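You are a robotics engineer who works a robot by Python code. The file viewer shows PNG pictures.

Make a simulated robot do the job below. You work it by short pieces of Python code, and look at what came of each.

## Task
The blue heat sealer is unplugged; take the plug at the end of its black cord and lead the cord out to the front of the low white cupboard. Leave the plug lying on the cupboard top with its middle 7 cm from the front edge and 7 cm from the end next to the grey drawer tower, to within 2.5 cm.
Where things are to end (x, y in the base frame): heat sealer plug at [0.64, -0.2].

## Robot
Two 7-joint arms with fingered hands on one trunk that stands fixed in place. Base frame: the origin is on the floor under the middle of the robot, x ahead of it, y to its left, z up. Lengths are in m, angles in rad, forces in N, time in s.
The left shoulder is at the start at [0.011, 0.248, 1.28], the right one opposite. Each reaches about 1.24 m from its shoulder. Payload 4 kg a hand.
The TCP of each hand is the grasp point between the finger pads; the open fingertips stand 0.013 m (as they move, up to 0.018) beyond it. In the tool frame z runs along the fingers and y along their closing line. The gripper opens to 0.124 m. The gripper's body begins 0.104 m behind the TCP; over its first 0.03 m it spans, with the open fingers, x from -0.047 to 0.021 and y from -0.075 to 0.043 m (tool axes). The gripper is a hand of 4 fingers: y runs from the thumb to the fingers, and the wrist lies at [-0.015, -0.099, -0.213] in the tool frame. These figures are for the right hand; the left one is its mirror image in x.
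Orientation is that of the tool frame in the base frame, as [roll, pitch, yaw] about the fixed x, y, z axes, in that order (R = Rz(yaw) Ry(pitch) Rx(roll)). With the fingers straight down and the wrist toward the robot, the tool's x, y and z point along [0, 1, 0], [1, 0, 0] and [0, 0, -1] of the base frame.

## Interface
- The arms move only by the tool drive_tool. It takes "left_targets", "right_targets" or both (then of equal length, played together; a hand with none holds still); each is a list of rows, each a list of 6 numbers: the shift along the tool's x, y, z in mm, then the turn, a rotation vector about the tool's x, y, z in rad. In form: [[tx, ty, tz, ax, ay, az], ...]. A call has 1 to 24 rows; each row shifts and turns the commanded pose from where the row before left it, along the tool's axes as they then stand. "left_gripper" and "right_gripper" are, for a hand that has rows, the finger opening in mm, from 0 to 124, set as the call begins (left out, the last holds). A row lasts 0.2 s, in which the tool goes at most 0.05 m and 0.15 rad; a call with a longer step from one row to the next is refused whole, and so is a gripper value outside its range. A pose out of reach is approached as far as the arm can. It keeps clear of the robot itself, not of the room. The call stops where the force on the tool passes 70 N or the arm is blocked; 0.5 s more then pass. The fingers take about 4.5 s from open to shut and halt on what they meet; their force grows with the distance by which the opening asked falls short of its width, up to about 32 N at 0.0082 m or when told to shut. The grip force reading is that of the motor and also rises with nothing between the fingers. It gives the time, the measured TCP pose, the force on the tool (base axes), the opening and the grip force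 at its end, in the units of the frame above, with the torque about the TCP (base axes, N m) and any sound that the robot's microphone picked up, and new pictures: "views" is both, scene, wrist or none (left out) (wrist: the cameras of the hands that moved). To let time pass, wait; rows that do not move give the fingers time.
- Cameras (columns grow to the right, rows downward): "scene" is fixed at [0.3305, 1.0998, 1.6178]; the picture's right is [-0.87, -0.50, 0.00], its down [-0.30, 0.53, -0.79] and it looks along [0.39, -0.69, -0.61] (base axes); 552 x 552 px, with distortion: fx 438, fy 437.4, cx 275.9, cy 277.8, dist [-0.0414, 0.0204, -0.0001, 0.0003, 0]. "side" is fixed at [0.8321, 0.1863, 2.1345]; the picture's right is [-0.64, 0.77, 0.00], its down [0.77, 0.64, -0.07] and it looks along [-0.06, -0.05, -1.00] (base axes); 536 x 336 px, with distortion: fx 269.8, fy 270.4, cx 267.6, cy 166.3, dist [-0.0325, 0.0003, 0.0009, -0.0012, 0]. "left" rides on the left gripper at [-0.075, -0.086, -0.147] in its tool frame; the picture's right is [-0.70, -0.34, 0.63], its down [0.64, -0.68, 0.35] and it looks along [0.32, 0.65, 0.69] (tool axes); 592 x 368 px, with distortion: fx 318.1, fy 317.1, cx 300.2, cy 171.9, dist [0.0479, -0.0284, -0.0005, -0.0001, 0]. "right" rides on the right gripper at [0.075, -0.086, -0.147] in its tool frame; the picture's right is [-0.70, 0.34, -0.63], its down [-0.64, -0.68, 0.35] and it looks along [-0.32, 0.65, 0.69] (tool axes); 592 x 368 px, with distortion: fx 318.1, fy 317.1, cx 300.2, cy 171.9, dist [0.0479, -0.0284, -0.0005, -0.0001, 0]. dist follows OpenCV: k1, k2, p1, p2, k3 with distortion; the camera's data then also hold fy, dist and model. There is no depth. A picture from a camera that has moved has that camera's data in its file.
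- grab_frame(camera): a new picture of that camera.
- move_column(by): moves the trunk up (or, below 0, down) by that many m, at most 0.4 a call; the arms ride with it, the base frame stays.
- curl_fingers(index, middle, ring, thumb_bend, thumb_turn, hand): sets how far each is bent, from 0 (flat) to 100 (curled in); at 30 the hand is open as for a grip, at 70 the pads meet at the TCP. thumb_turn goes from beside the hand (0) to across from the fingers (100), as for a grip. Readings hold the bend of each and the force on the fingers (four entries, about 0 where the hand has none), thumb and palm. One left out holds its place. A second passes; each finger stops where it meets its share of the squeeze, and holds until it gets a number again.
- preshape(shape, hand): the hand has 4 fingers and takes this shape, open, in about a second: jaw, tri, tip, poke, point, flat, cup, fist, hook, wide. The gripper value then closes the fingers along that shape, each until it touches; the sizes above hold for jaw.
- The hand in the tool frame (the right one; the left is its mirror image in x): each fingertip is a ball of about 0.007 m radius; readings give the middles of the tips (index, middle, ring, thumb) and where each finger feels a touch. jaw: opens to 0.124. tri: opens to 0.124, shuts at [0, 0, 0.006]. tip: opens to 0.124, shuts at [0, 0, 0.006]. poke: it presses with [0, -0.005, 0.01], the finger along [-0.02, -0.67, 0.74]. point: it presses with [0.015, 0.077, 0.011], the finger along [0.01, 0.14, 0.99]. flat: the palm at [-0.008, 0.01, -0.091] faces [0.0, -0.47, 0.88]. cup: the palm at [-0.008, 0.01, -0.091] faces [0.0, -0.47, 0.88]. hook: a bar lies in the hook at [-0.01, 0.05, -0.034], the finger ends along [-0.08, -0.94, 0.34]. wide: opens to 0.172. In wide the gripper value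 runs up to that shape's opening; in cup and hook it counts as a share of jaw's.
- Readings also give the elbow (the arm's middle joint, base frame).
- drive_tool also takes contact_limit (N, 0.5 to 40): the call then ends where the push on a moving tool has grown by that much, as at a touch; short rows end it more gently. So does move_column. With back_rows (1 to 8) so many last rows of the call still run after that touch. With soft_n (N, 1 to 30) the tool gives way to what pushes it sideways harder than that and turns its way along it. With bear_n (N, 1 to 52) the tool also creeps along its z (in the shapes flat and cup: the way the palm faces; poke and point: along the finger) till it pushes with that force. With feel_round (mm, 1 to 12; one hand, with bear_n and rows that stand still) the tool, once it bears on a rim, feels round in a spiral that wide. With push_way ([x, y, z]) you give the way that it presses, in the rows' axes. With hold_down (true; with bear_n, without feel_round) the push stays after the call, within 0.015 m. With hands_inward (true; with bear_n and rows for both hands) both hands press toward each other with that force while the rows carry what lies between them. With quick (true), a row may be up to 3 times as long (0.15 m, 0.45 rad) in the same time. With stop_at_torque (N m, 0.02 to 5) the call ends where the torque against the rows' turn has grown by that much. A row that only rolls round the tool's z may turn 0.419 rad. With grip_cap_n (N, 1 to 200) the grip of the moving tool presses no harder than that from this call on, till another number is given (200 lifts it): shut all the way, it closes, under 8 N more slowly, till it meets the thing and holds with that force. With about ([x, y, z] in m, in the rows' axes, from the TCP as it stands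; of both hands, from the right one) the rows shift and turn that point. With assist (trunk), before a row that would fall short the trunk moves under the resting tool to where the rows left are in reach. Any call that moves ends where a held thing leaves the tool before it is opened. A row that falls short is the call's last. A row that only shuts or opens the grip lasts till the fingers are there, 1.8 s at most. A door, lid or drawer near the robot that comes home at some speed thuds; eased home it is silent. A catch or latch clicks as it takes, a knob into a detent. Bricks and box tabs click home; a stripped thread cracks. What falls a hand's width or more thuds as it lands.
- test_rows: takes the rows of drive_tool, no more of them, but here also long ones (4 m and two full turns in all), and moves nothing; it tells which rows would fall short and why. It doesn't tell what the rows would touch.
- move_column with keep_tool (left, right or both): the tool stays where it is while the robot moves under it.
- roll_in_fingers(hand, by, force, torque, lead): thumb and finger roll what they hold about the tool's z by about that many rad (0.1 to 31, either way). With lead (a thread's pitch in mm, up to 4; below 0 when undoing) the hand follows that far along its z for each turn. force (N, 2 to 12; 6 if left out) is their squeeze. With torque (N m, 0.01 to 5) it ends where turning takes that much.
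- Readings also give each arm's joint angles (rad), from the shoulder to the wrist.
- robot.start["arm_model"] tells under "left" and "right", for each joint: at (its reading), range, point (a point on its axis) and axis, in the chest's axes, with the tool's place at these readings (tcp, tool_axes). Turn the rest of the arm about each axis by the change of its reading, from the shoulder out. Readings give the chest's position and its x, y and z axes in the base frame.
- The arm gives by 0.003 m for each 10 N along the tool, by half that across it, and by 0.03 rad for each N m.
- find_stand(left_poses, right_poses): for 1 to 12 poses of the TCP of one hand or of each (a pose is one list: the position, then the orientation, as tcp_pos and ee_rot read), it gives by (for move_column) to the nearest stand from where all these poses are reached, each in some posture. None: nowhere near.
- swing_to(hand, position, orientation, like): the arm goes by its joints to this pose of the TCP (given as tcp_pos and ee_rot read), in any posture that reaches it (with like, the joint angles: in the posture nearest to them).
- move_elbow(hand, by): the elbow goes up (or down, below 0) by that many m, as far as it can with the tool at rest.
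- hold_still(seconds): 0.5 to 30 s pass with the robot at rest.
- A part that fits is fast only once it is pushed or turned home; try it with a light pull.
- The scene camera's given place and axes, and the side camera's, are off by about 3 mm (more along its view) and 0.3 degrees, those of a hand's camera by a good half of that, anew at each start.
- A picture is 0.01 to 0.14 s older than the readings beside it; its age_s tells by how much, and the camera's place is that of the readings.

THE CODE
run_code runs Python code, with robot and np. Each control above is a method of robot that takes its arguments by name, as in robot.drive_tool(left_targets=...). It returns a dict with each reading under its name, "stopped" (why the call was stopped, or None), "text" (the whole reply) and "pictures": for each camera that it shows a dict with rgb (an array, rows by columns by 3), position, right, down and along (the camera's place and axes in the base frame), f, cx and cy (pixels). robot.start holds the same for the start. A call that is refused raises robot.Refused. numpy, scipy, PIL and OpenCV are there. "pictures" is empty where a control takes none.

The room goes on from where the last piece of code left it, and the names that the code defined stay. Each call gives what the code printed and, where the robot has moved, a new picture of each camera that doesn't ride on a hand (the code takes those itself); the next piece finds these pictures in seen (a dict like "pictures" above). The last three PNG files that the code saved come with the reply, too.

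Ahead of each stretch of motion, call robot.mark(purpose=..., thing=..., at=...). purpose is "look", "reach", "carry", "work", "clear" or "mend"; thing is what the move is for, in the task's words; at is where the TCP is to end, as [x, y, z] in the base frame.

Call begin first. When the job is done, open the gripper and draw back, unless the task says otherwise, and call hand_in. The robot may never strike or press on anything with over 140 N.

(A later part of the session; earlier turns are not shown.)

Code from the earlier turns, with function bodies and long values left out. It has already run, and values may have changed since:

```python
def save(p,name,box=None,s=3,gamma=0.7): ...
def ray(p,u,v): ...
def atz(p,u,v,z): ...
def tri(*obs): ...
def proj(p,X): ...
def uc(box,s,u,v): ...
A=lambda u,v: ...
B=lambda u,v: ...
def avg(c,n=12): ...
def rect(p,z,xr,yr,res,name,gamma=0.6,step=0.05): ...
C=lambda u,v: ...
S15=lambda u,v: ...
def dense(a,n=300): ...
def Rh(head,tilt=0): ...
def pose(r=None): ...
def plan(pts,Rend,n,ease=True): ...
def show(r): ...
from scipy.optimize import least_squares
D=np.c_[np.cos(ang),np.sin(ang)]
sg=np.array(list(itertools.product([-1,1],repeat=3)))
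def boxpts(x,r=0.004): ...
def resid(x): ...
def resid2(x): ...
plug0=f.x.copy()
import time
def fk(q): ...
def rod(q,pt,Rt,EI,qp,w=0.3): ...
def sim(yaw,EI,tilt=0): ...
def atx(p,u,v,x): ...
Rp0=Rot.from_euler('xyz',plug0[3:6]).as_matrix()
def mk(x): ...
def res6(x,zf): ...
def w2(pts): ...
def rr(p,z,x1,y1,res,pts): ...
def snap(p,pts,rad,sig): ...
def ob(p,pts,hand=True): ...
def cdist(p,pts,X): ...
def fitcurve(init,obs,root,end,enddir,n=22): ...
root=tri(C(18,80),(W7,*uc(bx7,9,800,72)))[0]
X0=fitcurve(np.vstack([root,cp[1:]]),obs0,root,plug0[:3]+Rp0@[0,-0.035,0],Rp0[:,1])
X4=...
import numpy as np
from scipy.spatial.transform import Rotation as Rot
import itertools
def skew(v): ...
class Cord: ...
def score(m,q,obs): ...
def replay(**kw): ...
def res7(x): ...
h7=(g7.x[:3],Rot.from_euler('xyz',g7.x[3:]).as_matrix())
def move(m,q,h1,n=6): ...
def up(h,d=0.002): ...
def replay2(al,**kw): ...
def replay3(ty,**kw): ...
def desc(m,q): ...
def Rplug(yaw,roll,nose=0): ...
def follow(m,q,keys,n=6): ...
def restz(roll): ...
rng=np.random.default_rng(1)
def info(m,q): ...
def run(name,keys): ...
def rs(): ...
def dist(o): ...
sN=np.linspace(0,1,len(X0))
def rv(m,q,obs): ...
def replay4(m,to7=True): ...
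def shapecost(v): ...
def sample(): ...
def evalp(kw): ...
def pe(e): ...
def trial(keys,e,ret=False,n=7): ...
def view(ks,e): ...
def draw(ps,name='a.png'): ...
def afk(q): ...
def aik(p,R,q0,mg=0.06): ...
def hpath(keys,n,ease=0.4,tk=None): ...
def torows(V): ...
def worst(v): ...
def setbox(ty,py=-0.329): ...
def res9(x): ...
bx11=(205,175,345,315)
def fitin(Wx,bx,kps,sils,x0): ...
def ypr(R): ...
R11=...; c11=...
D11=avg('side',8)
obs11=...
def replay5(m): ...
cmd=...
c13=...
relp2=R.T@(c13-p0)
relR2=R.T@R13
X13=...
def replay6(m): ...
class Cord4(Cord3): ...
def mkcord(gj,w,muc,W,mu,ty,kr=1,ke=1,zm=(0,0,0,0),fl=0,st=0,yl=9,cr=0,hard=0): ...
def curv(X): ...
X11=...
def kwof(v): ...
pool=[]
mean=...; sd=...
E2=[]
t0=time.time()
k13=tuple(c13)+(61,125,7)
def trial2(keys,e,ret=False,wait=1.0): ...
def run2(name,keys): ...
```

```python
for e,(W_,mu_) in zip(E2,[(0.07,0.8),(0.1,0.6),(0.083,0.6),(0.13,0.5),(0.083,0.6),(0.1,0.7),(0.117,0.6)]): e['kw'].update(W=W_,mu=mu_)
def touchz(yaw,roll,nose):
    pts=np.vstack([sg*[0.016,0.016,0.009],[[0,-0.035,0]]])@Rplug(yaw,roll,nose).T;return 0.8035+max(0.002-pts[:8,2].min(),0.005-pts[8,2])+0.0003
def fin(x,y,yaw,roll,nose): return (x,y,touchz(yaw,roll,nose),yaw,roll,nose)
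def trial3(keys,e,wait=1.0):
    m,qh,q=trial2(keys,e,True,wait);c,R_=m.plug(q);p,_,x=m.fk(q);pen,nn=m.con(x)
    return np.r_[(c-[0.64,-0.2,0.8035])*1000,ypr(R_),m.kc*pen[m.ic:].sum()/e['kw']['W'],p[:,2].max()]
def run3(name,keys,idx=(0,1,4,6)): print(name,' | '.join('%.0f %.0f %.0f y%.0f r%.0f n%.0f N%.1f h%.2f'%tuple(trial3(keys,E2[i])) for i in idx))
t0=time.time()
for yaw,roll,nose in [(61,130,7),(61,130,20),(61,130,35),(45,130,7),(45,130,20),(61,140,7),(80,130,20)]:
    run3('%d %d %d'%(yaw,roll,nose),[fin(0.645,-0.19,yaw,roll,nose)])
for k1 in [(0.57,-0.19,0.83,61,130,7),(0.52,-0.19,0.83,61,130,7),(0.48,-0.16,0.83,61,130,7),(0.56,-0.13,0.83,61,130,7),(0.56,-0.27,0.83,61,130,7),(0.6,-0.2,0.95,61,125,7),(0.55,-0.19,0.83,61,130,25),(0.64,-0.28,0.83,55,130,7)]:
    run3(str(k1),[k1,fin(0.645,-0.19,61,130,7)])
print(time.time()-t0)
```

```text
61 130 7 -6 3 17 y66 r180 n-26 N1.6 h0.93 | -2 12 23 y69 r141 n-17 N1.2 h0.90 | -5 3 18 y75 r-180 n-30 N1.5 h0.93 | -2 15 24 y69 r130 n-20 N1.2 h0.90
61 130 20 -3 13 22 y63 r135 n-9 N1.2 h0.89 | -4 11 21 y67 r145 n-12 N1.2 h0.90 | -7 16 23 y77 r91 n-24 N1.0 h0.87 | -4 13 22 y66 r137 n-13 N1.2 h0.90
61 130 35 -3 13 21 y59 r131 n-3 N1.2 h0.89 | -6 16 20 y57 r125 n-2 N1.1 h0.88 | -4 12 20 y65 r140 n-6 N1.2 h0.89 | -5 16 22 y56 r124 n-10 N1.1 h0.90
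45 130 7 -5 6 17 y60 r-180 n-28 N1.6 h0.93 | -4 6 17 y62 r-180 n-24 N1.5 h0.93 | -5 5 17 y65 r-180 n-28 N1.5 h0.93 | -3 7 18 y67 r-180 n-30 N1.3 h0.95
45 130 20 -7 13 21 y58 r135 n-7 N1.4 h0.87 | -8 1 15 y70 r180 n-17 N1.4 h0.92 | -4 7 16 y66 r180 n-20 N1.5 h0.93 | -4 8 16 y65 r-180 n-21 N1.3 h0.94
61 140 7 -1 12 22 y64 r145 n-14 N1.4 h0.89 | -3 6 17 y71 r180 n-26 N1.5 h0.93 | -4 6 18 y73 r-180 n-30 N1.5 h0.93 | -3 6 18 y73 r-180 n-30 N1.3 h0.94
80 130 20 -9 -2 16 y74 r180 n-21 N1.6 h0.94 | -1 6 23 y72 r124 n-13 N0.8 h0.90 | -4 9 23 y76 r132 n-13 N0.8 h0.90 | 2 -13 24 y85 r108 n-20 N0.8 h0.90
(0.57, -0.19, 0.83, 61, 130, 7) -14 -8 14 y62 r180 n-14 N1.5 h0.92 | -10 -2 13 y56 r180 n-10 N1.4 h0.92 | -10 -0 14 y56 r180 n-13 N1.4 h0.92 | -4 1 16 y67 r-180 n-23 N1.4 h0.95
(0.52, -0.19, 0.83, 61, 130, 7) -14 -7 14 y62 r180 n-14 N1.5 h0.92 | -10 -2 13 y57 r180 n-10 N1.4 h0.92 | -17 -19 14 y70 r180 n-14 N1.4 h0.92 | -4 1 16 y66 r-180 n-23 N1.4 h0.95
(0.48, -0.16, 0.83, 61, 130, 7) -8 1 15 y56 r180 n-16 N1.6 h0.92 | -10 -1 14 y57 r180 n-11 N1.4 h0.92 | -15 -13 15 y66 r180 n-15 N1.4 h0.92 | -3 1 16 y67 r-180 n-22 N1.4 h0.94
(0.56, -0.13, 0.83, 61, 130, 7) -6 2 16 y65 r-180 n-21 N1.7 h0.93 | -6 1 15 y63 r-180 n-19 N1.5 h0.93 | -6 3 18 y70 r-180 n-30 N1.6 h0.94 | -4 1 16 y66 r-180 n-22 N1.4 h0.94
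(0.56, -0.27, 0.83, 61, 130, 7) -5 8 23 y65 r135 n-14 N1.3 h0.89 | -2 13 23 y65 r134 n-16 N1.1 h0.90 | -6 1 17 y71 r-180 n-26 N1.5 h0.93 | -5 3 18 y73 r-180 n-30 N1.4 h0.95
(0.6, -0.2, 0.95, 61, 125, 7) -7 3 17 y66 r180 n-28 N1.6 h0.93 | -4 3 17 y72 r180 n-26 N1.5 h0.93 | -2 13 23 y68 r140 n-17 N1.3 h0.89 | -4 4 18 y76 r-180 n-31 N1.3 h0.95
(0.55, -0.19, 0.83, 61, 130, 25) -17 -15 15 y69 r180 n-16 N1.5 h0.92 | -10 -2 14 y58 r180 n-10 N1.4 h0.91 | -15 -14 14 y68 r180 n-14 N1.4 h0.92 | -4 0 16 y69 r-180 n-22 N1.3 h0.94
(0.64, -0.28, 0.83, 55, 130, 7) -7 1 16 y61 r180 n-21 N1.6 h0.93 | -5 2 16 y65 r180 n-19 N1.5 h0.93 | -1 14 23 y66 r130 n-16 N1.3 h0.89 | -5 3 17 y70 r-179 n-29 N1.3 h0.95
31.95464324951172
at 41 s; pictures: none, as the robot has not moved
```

```python
Rf=Rh(-112,48);pl=ypr(Rf@relR2);ct=np.array([0.648,-0.186,touchz(*pl)]);tp=ct-Rf@relp2;print(pl,ct,tp)
V3=hpath([cmd,(tp[0]-0.002,tp[1],tp[2]+0.014,-112,47.5),(*tp,-112,48)],7,0.4);rows=torows(V3);print(min(worst(v) for v in V3))
tr=robot.test_rows(right_targets=rows)['text'];print(tr)
if tr.startswith('every row') and min(worst(v) for v in V3)>-0.664:
    robot.mark(purpose='mend',thing='heat sealer plug',at=[float(x) for x in tp])
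    last=robot.drive_tool(right_targets=rows,contact_limit=4);cmd=V3[-1].copy();show(last)
    W14=avg('right',12);save(W14,'a.png',None,2);save(np.clip(W14['rgb']*1.5,0,255),'c.png',bx11,7,0.7)
```

```text
[ 62. 130.   8.] [ 0.648      -0.186       0.82589299] [ 0.65973578 -0.20151047  0.83803006]
-0.6516613559519828
every row is in reach
right fingertips at the last pose, as now bent (base frame): [[0.663, -0.212, 0.823], [0.645, -0.208, 0.818], [0.631, -0.204, 0.824], [0.664, -0.188, 0.842]]
stopped stopped in row 7 (right hand): the force on the tool changed by as much as was asked; the commanded pose now lies on the row's line, as far along as the tool got
time_s 43.9
right_tcp_pos [0.6591, -0.2021, 0.839]
right_ee_rot [-2.311, 0.002, -0.383]
right_force [-1.7, -1.3, 0.9]
right_ft_torque [0.03, -0.07, 0.02]
right_grip_width 0.0191
right_grip_force 15.9
right_shape jaw
right_bend [66.0, 61.0, 64.0, 65.0, 100.0]
right_finger forces [1.5, 9.3, 2.9, 0.1, 14.5, 0.0]
right_fingertips [[0.0086, 0.014, 0.0045], [-0.0104, 0.0217, 0.0046], [-0.0249, 0.0164, 0.0008], [0.0, -0.0151, 0.0074]]
right_touch [[0.0017, 0.0124, 0.0029], [-0.0084, 0.0168, 0.0073], [-0.0249, 0.0129, 0.0009], [0.0005, -0.0077, 0.0009]]
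right_joint angles [1.147, 0.953, -1.473, 1.92, 1.285, -1.236, 2.923]
right_elbow [0.3129, -0.652, 1.1476]
right joints allow a turn about the tool's z of [0.175, -6.283]
chest position [-0.0229, -0.0025, 1.2785]
right 2.7277309319427707 None
at 44 s; pictures: scene, side, a.png, c.png
```

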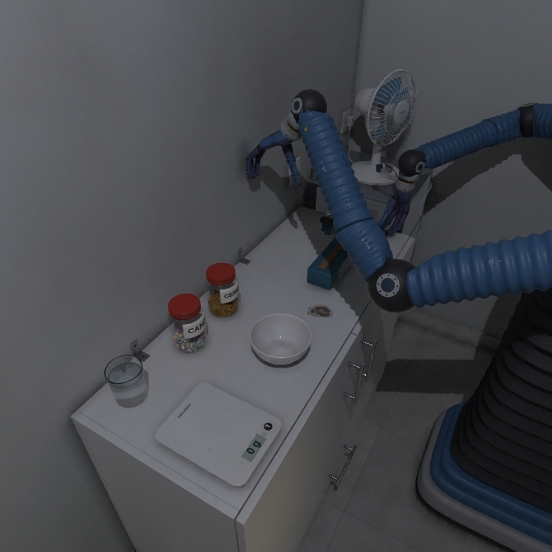

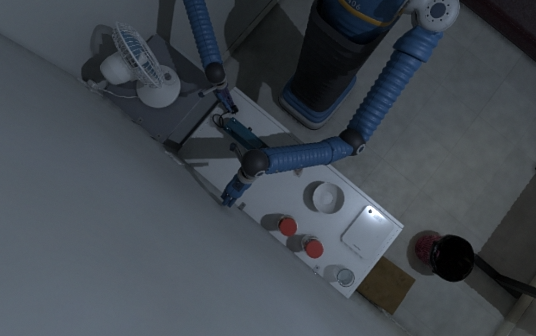

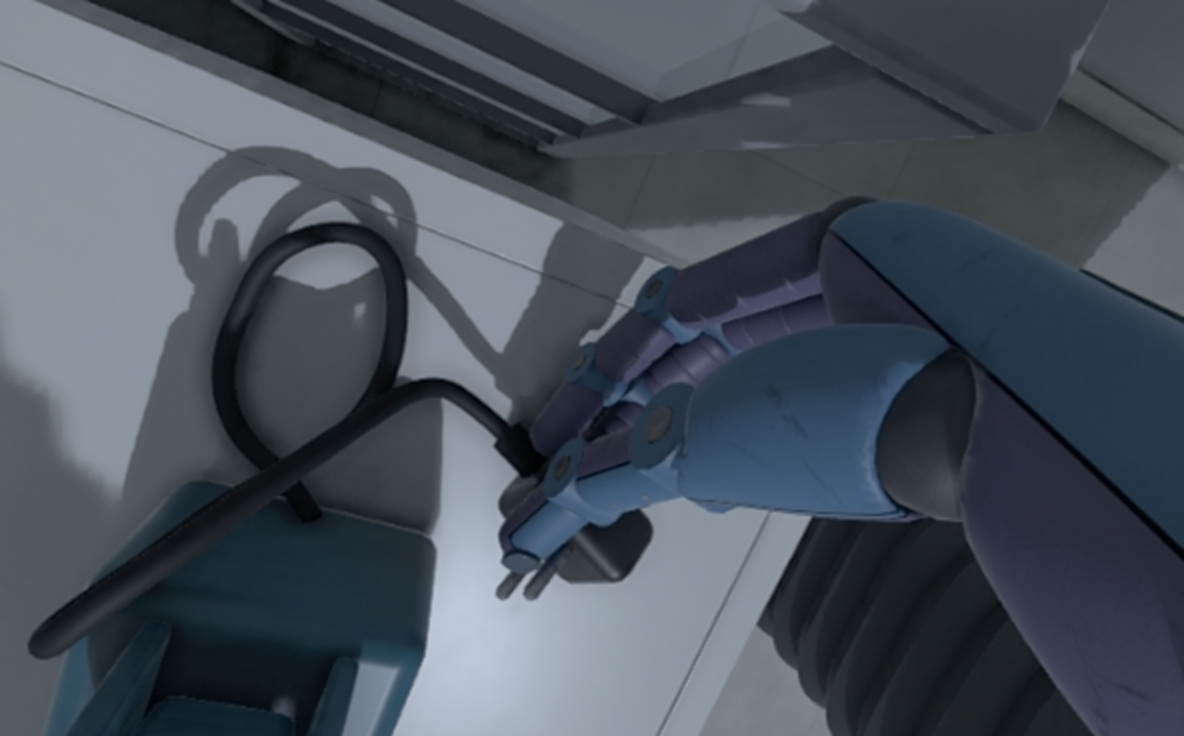

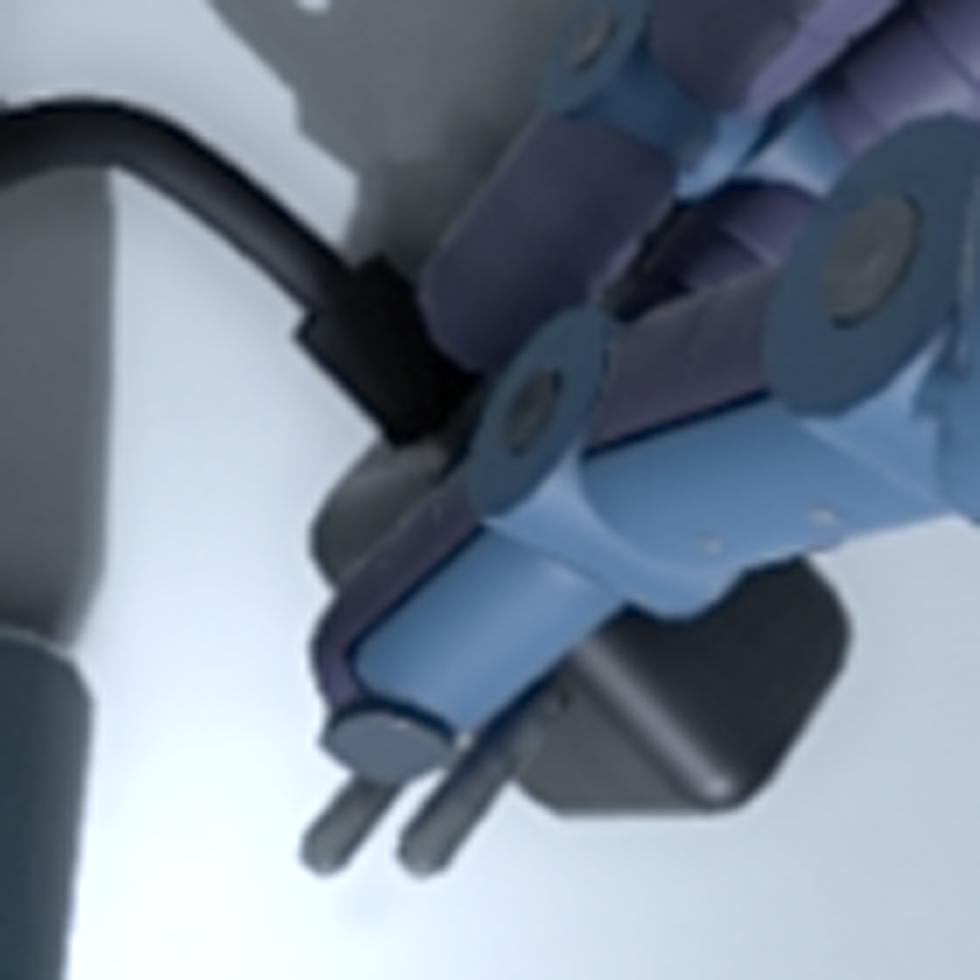

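```python
cmd=np.array([0.6594,-0.2018,0.8388,-112,47.8])
hd=np.array([np.cos(np.radians(-112)),np.sin(np.radians(-112)),0])
V4=np.array([cmd]+[np.r_[cmd[:3]+hd*d_/1000+[0,0,z_/1000],-112,t_] for d_,z_,t_ in [(0,0,47.8),(0.5,0.3,47.8),(2,1,47.5),(5,1.8,47),(9,2.6,46.2),(13,3.4,45.5),(15,4,45)]])
robot.mark(purpose='clear',thing='heat sealer plug',at=[float(x) for x in V4[-1,:3]])
last=robot.drive_tool(right_targets=torows(V4),right_gripper=50);cmd=V4[-1].copy();show(last)
W15=avg('right',12);D15=avg('side',6)
save(W15,'a.png',None,2);rect(D15,0.82,(0.52,0.85),(-0.38,-0.08),0.0004,'b.png')
bx15=(185,190,325,330);save(np.clip(W15['rgb']*1.5,0,255),'c.png',bx15,7,0.7)
```

```text
stopped None
time_s 46.8
right_tcp_pos [0.6527, -0.2158, 0.8431]
right_ee_rot [-2.351, -0.002, -0.387]
right_force [0.7, 0.0, -0.3]
right_ft_torque [-0.02, -0.03, 0.0]
right_grip_width 0.0528
right_grip_force 0.1
right_shape jaw
right_bend [54.0, 49.0, 54.0, 54.0, 100.0]
right_finger forces [0.1, 0.0, 0.2, 0.0, 0.0, 0.1]
right_fingertips [[0.0082, 0.0329, 0.0045], [-0.0087, 0.0383, 0.0046], [-0.0252, 0.0332, 0.0002], [0.0, -0.0338, 0.0068]]
right_joint angles [1.159, 0.969, -1.477, 1.934, 1.283, -1.281, 2.929]
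right_elbow [0.3091, -0.6568, 1.1493]
right joints allow a turn about the tool's z of [0.175, -6.283]
chest position [-0.0228, -0.0025, 1.2785]
right 2.7818229181728307 None
side 0.6969325592244708 None
at 47 s; pictures: scene, side, a.png, b.png, c.png
```

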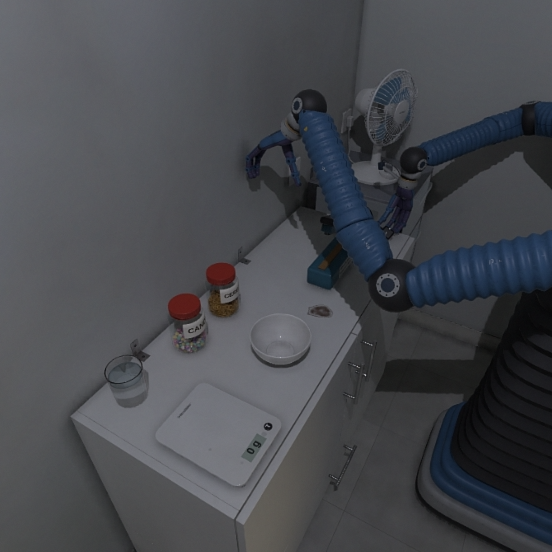

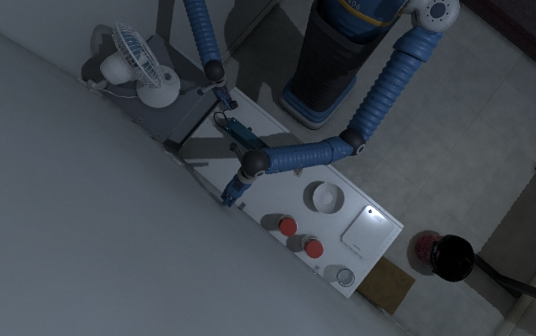

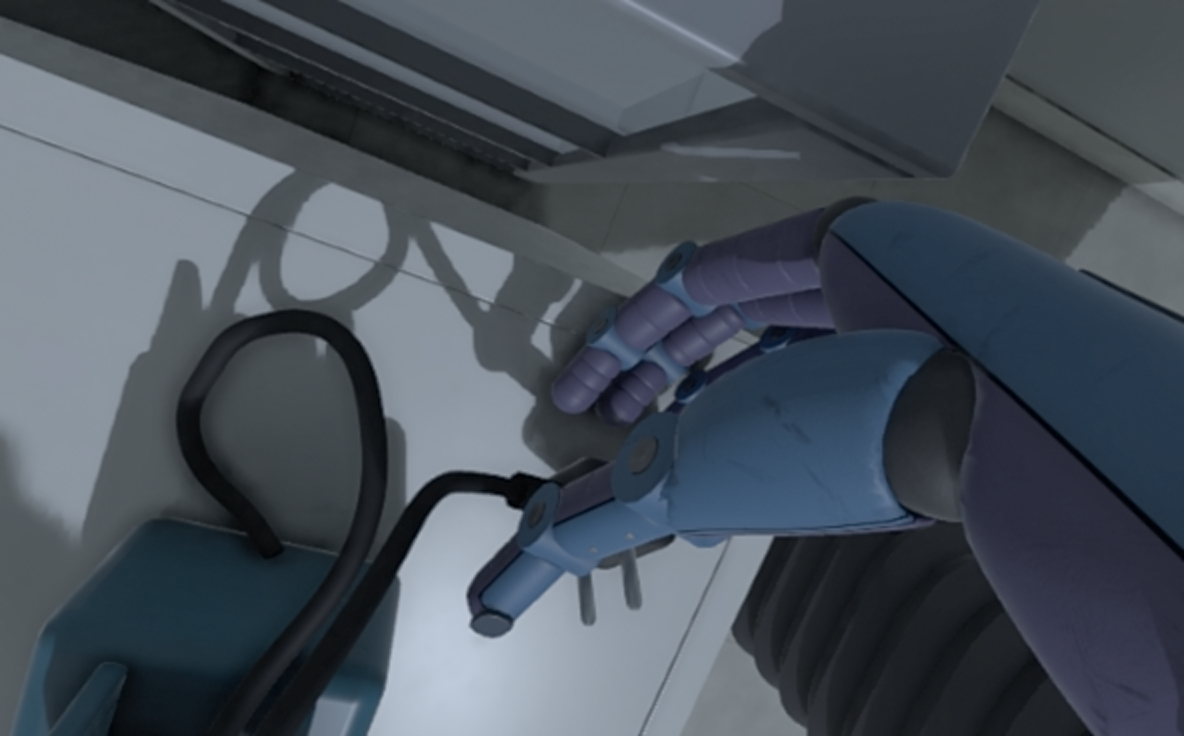

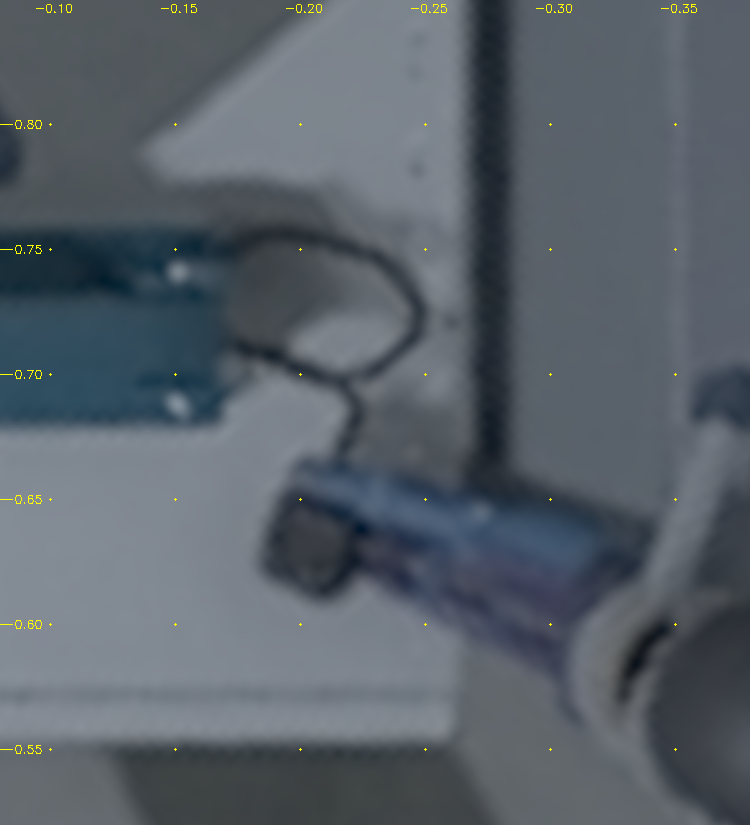

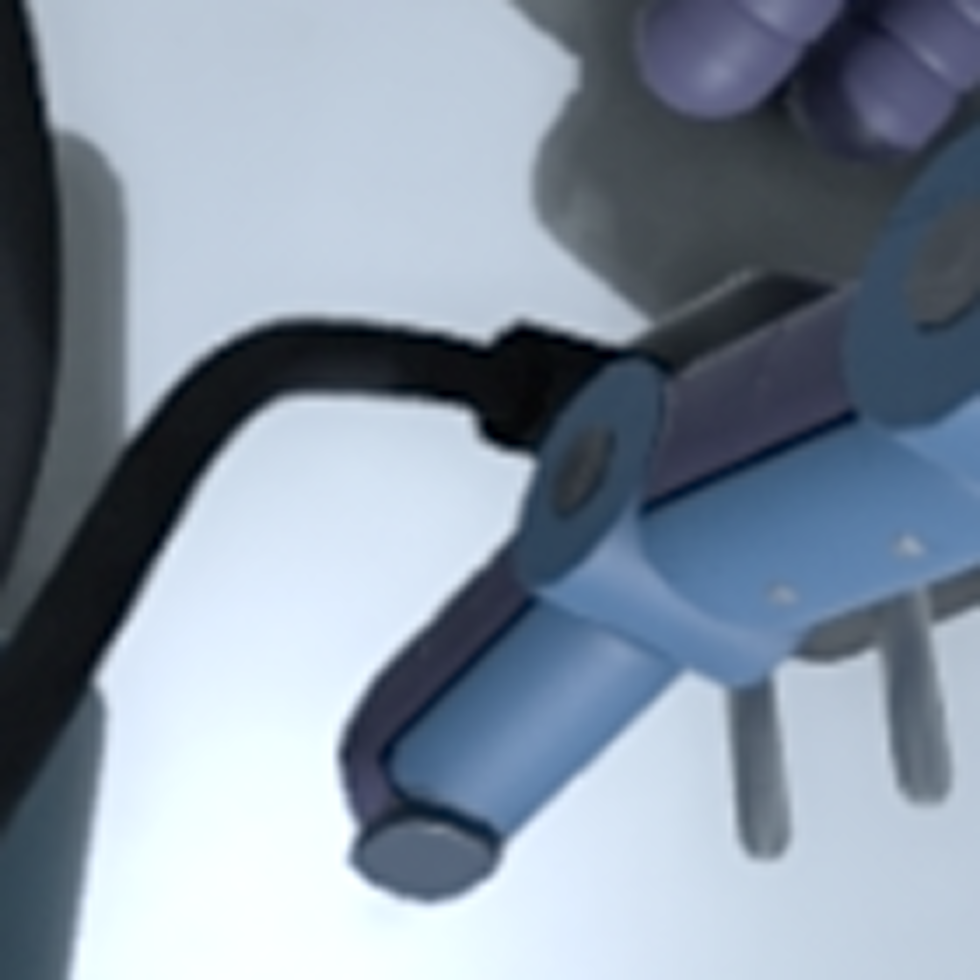

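```python
V5=hpath([cmd,(0.648,-0.221,0.885,-112,40),(0.635,-0.235,0.95,-111,29),(0.615,-0.255,1.02,-108,16)],12,0.3);rows=torows(V5)
print(min(worst(v) for v in V5),V5[:4].round(3))
tr=robot.test_rows(right_targets=rows)['text'];print(tr)
if tr.startswith('every row') and min(worst(v) for v in V5)>-0.664:
    robot.mark(purpose='clear',thing='heat sealer plug',at=[0.615,-0.255,1.02])
    last=robot.drive_tool(right_targets=rows,right_gripper=124);cmd=V5[-1].copy();show(last)
    W16=avg('right',12);D16=avg('side',8)
    save(W16,'a.png',None,2);rect(D16,0.82,(0.52,0.85),(-0.38,-0.08),0.0004,'b.png')
    u,v=proj(W16,[0.635,-0.205,0.82])[0];bx16=(int(u)-50,int(v)-50,int(u)+50,int(v)+50);print(bx16)
    save(np.clip(W16['rgb']*1.5,0,255),'c.png',bx16,9,0.7)
```

```text
-0.6535058923875343 [[   0.654   -0.216    0.843 -112.      45.   ]
 [   0.652   -0.217    0.855 -112.      43.722]
 [   0.65    -0.219    0.869 -112.      42.094]
 [   0.648   -0.221    0.884 -112.      40.106]]
every row is in reach
right fingertips at the last pose, as now bent (base frame): [[0.612, -0.286, 1.006], [0.594, -0.287, 1.004], [0.58, -0.278, 1.011], [0.624, -0.223, 1.022]]
stopped None
time_s 49.7
right_tcp_pos [0.6129, -0.2575, 1.02]
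right_ee_rot [-2.859, -0.001, -0.316]
right_force [0.3, 0.4, -0.6]
right_ft_torque [-0.01, -0.01, -0.06]
right_grip_width 0.1227
right_grip_force 0.0
right_shape jaw
right_bend [30.0, 30.0, 30.0, 31.0, 98.0]
right_finger forces [0.1, 0.0, 0.0, 0.1, 0.1, 0.0]
right_fingertips [[0.0088, 0.069, 0.005], [-0.0094, 0.0683, 0.005], [-0.0261, 0.0696, 0.0005], [-0.0004, -0.0683, 0.0012]]
right_joint angles [1.569, 0.901, -1.607, 2.025, 1.492, -1.894, 3.004]
right_elbow [0.3635, -0.6324, 1.2785]
right joints allow a turn about the tool's z of [0.0, -2.618]
chest position [-0.0222, -0.0017, 1.2769]
right 2.439176699296178 None
side 0.7244634499983118 None
(103, 229, 203, 329)
at 50 s; pictures: scene, side, a.png, b.png, c.png
```

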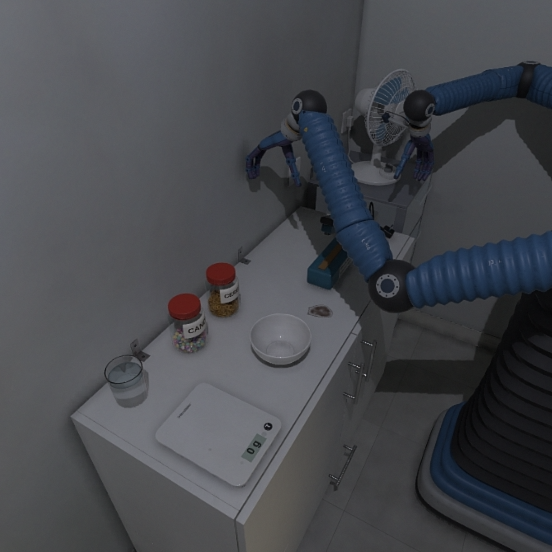

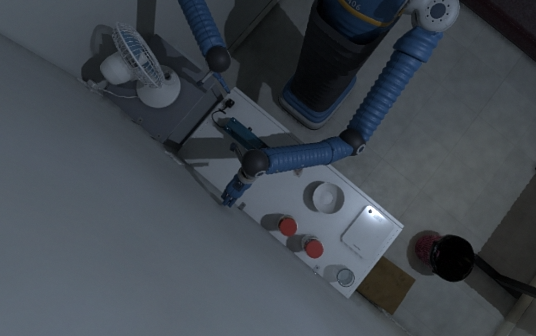

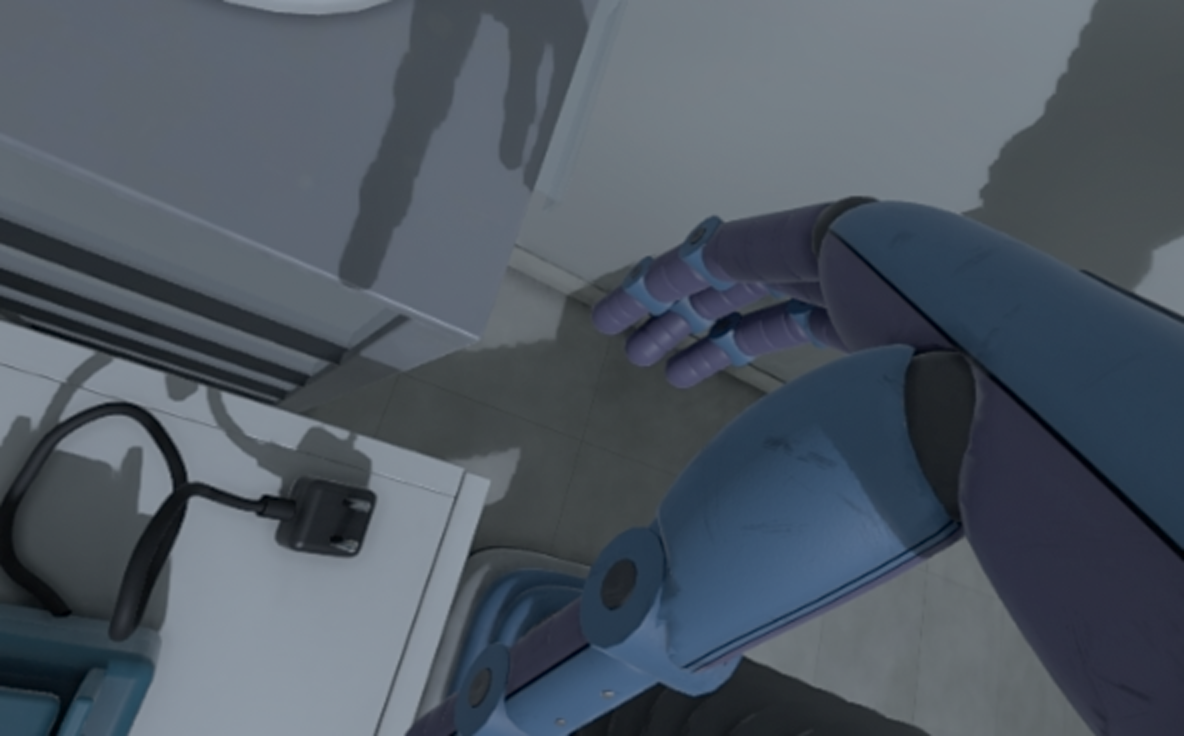

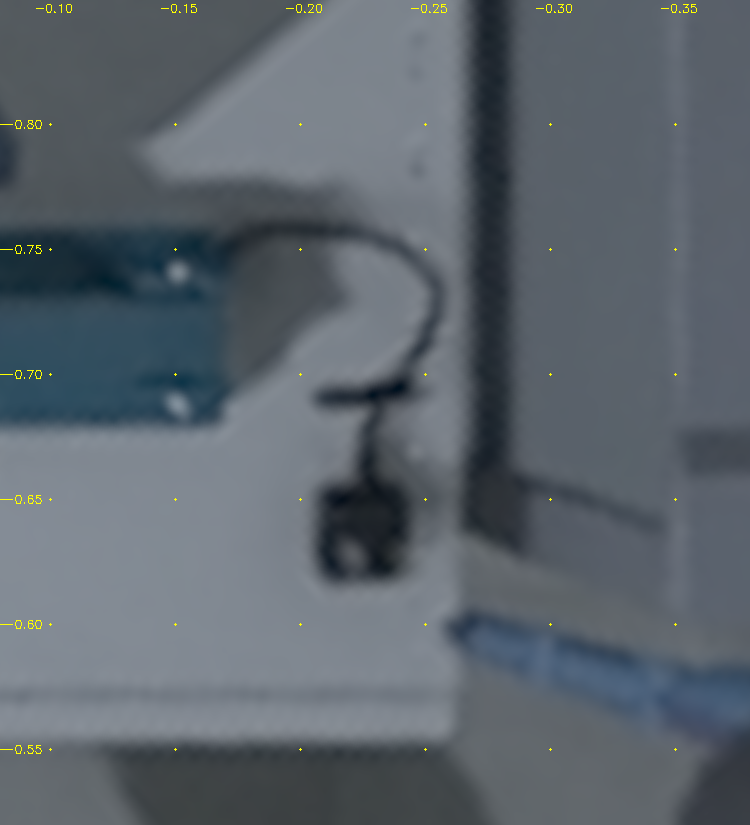

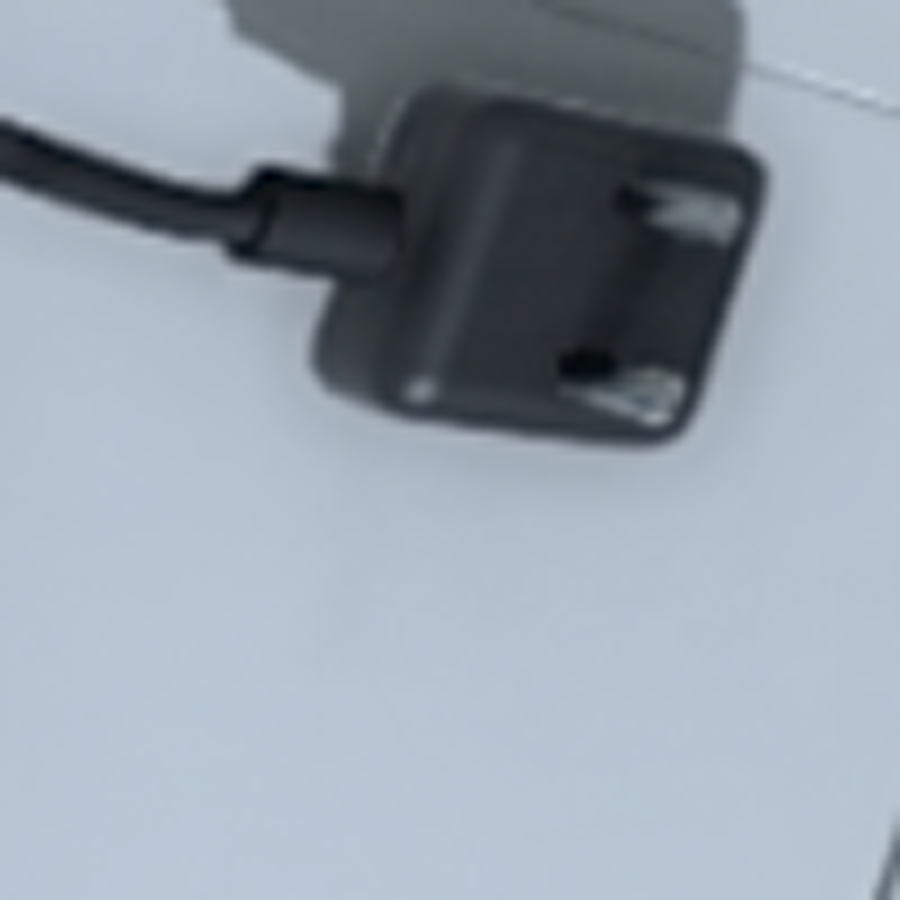

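```python
S16=avg('scene',6)
last=robot.hold_still(seconds=2)
W17=avg('right',12);D17=avg('side',8);S17=avg('scene',6)
save(np.hstack([np.clip(w['rgb']*1.5,0,255)[190:340,0:210] for w in (W16,W17)]),'a.png',None,4,0.7)
rect(D17,0.82,(0.52,0.85),(-0.38,-0.08),0.0004,'b.png')
save(np.hstack([w['rgb'][190:250,355:410] for w in (S16,S17)]),'c.png',None,14,0.5)
```

```text
scene 0.6916115892091084 None
right 3.6156146956630013 None
side 0.7244805277646513 None
scene 0.6915028751555705 None
at 52 s; pictures: scene, side, a.png, b.png, c.png
```

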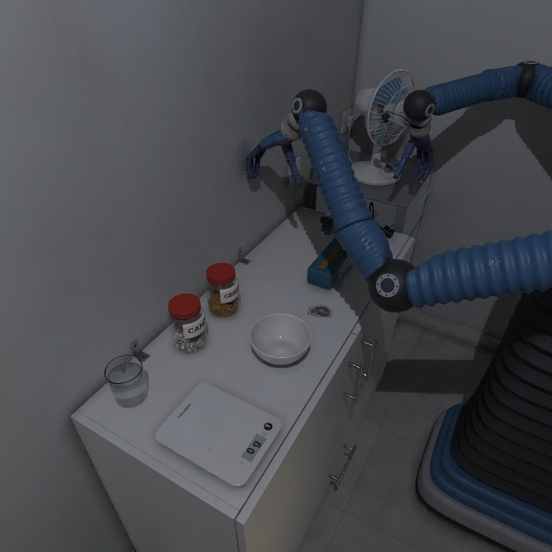

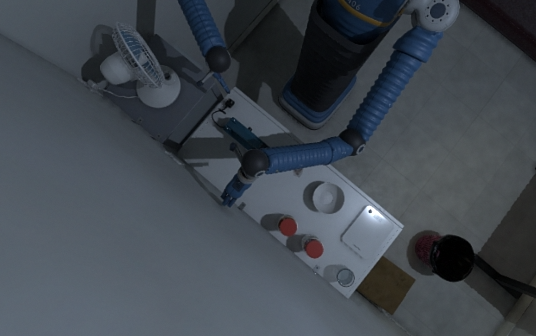

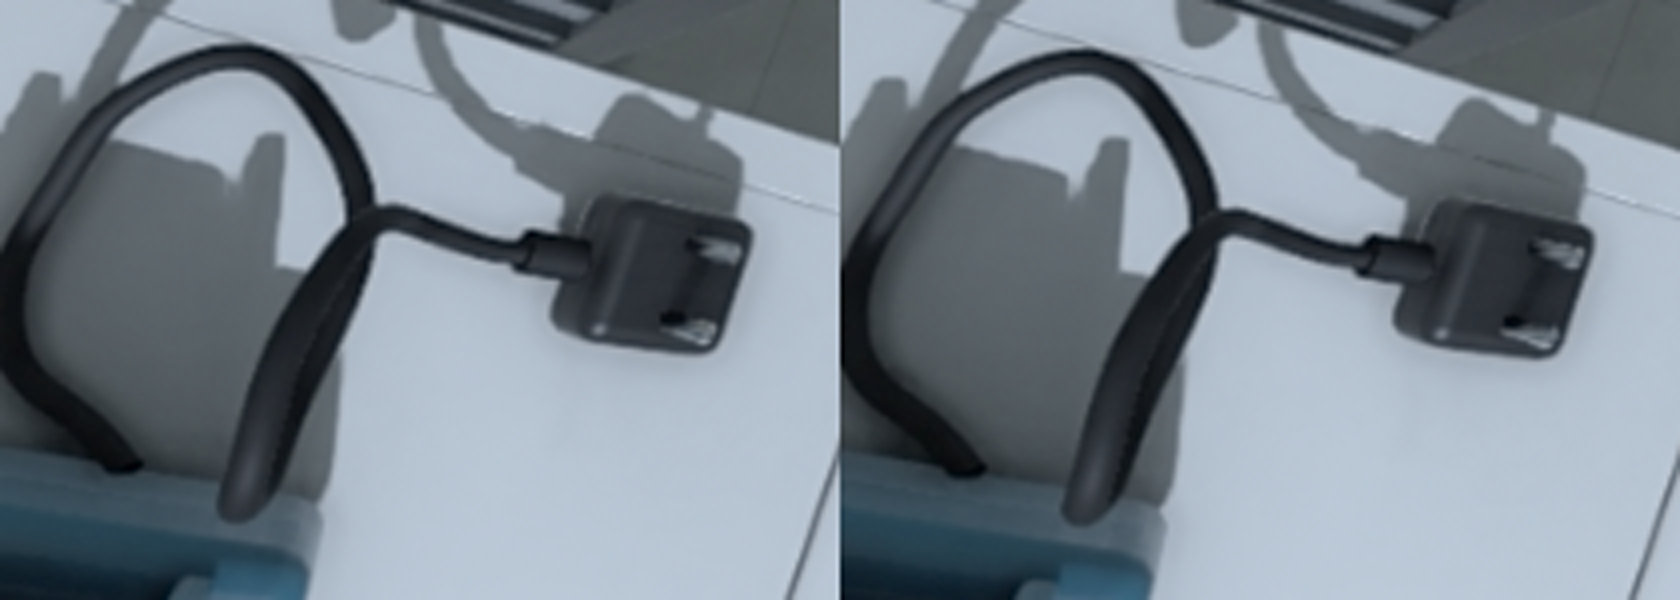

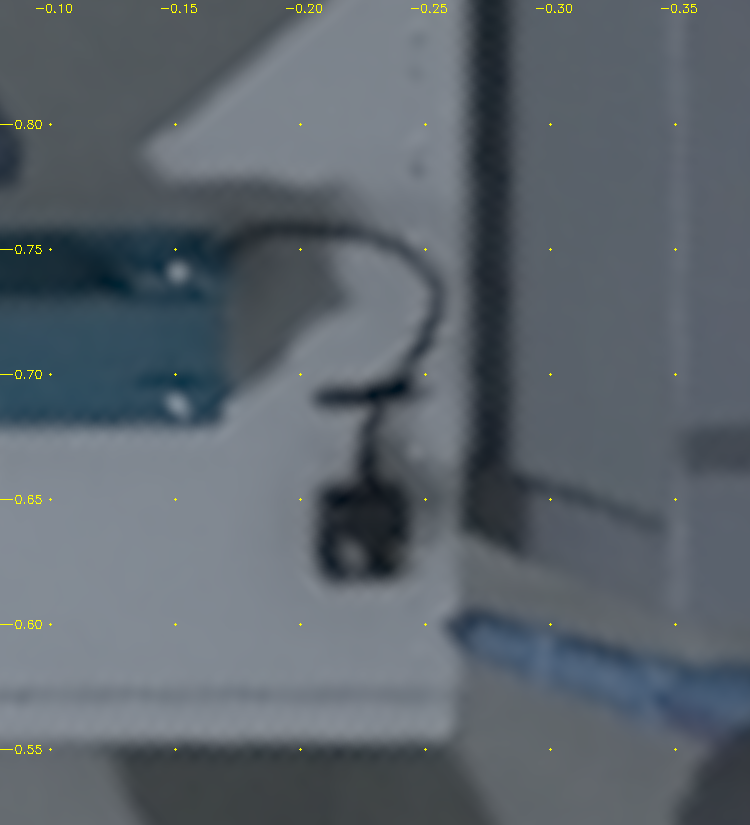

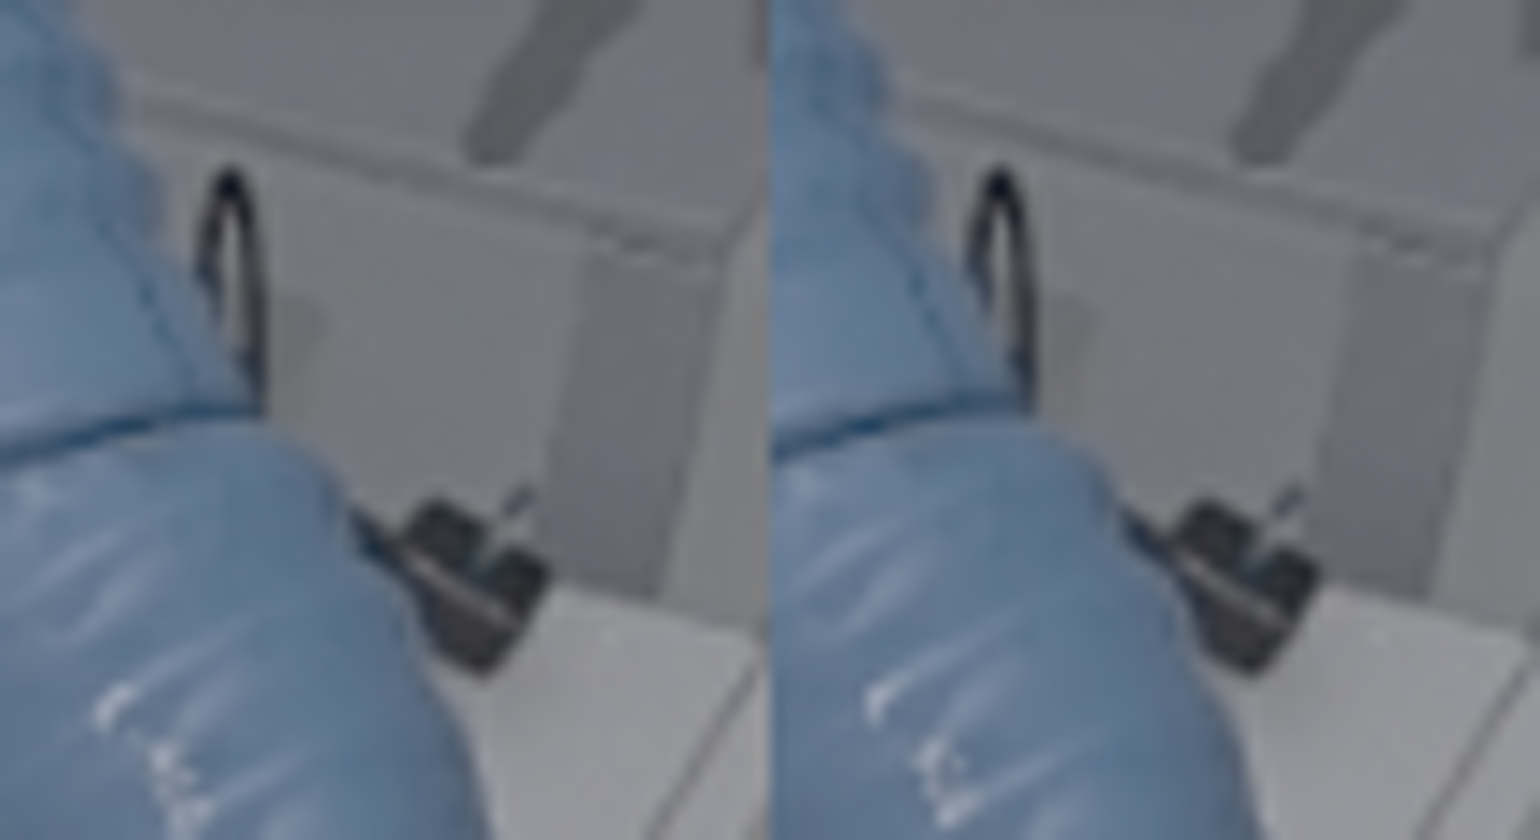

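```python
sil16=np.array([uc(bx16,9,*q) for q in [(410,92),(440,84),(745,145),(770,175),(690,425),(660,448),(400,418),(325,385),(310,358),(380,130)]])
silD16=rr(D16,0.82,0.85,-0.08,0.0004,[(322,485),(408,484),(408,570),(395,580),(325,580),(316,560)])
silS16=np.array([uc((355,190),14,*q) for q in [(435,497),(552,572),(485,678),(425,645),(385,565)]])
def res16(x):
    pts=boxpts(mk(x));out=[];Rp=Rot.from_euler('xyz',x[3:6]).as_matrix()
    for p,s,o,w in((W16,sil16,plug0[9:11],1),(D16,silD16,plug0[13:15],0.5),(S16,silS16,plug0[11:13],0.5)):
        rp=0.004*p['f']/np.dot(x[:3]-p['position'],p['along']);out+=list(w*(((proj(p,pts)+o)@D.T).max(0)+rp-(s@D.T).max(0)))
    kp=proj(W16,x[:3]+np.array([[0,-0.035,0],[0.0095,0,-0.029],[-0.0095,0,-0.029]])@Rp.T)+plug0[9:11]-np.array([uc(bx16,9,*q) for q in[(245,212),(715,218),(655,398)]])
    return np.r_[out,2*kp.ravel(),(pts[:,2].min()-0.004-0.805)/0.001]
g16=least_squares(res16,np.r_[0.637,-0.224,0.822,Rot.from_matrix(Rplug(88,180,-30)).as_euler('xyz')],x_scale=[.001]*3+[.03]*3)
c16=g16.x[:3];R16=Rot.from_euler('xyz',g16.x[3:]).as_matrix();print(g16.cost,c16,ypr(R16))
y16,r16,n16=ypr(R16);r16%=360;k16=tuple(c16)+(y16,r16,n16)
obs14=[ob(W14,w2([(305,508),(265,460),(235,425),(223,375),(232,320),(260,272),(300,240),(345,232),(382,252),(397,300),(392,355)])),ob(W14,w2([(45,640),(110,595),(190,532),(280,475),(350,428),(410,392),(445,389),(475,408),(500,432)]))]
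obs16=[ob(W16,w2([(58,607),(30,583),(8,555),(6,515),(30,475),(55,438),(90,414),(120,408),(150,425),(172,458)])),ob(W16,w2([(120,630),(135,575),(158,525),(180,495),(200,490),(225,499),(255,506)])),
 ob(D16,rr(D16,0.82,0.85,-0.08,0.0004,[(250,235),(310,228),(380,238),(425,268),(438,305),(422,355)]),False),(D16,rr(D16,0.82,0.85,-0.08,0.0004,[(405,385),(360,393),(320,397),(375,420),(367,460)])),
 (S16,np.array([uc((355,190),14,*q) for q in [(205,270),(212,215),(230,178),(250,230),(257,300),(258,380)]]))]
def replay7(m):
    q,r=replay6(m);h=m.plug(q);m.dt=1.5;q=m.step(q,h);m.dt=0.4
    q=follow(m,q,[k13,(0.6475,-0.1865,0.8268,62,130,8)],5);r.append(rv(m,q,obs14));q14=q;q014=m.q0.copy()
    q=follow(m,q,[(0.6475,-0.1865,0.8268,62,130,8),(0.634,-0.205,0.8225,72,180,-25)],5);m.dt=1
    q=follow(m,q,[(0.634,-0.205,0.8225,72,180,-25),(c16[0],c16[1],c16[2]+0.001)+k16[3:]],5);r.append(rv(m,q,obs16));return q,r
for c,v,*_ in pool[:10]:
    m=mkcord(W=0,mu=0,**kwof(v));q,r=replay7(m);print(np.round([np.sqrt(np.mean(x**2)) for x in r],1),m.F.round(3),(Rplug(y16,0).T@m.M).round(4),info(m,q))
```

```text
10.798529082434055 [ 0.63522223 -0.22575474  0.82143938] [  93. -180.  -21.]
[2.7 2.9 3.5 2.6 5.1 5.5 4.9 4.4] [-0.048 -0.055 -0.012] [-0.0022  0.0014 -0.003 ] Ncord [0. 0. 0.] Nplug [0. 0. 0.]
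[2.8 3.7 4.4 3.3 5.2 4.1 4.5 4.2] [-0.049 -0.031 -0.028] [-0.002   0.0013 -0.0016] Ncord [0. 0. 0.] Nplug [0. 0. 0.]
[2.6 3.7 4.2 3.1 5.4 4.5 5.8 4.9] [-0.046 -0.051 -0.005] [-0.0037  0.0003 -0.0025] Ncord [0. 0. 0.] Nplug [0. 0. 0.]
[2.6 3.5 4.1 3.2 6.3 4.1 5.7 4.8] [-0.042 -0.051 -0.023] [-0.0008  0.0016 -0.0034] Ncord [0. 0. 0.] Nplug [0. 0. 0.]
[2.8 3.1 4.1 3.2 5.7 6.3 5.4 4.6] [-0.044 -0.053 -0.03 ] [-0.0004  0.0017 -0.0034] Ncord [0. 0. 0.] Nplug [0. 0. 0.]
[2.6 3.1 3.9 2.8 5.  7.4 5.  4.3] [-0.059 -0.034 -0.004] [-0.0041  0.0009 -0.0014] Ncord [0. 0. 0.] Nplug [0. 0. 0.]
[2.7 3.  3.4 2.6 6.4 6.8 5.6 5.2] [-0.055 -0.036 -0.014] [-0.003   0.0015 -0.0018] Ncord [0. 0. 0.] Nplug [0. 0. 0.]
[2.6 2.8 3.5 2.5 8.5 4.2 5.  5.7] [-0.06  -0.059 -0.004] [-0.0044  0.001  -0.0039] Ncord [0. 0. 0.] Nplug [0. 0. 0.]
[2.7 3.9 4.8 3.5 5.4 6.2 6.  5.4] [-0.058 -0.039 -0.031] [-0.0012  0.0006 -0.0025] Ncord [0. 0. 0.] Nplug [0. 0. 0.]
[2.7 3.2 3.8 2.2 6.1 7.2 5.7 5. ] [-0.019 -0.028  0.009] [-0.0065  0.0018  0.0003] Ncord [0. 0. 0.] Nplug [0. 0. 0.]
at 52 s; pictures: none, as the robot has not moved
```

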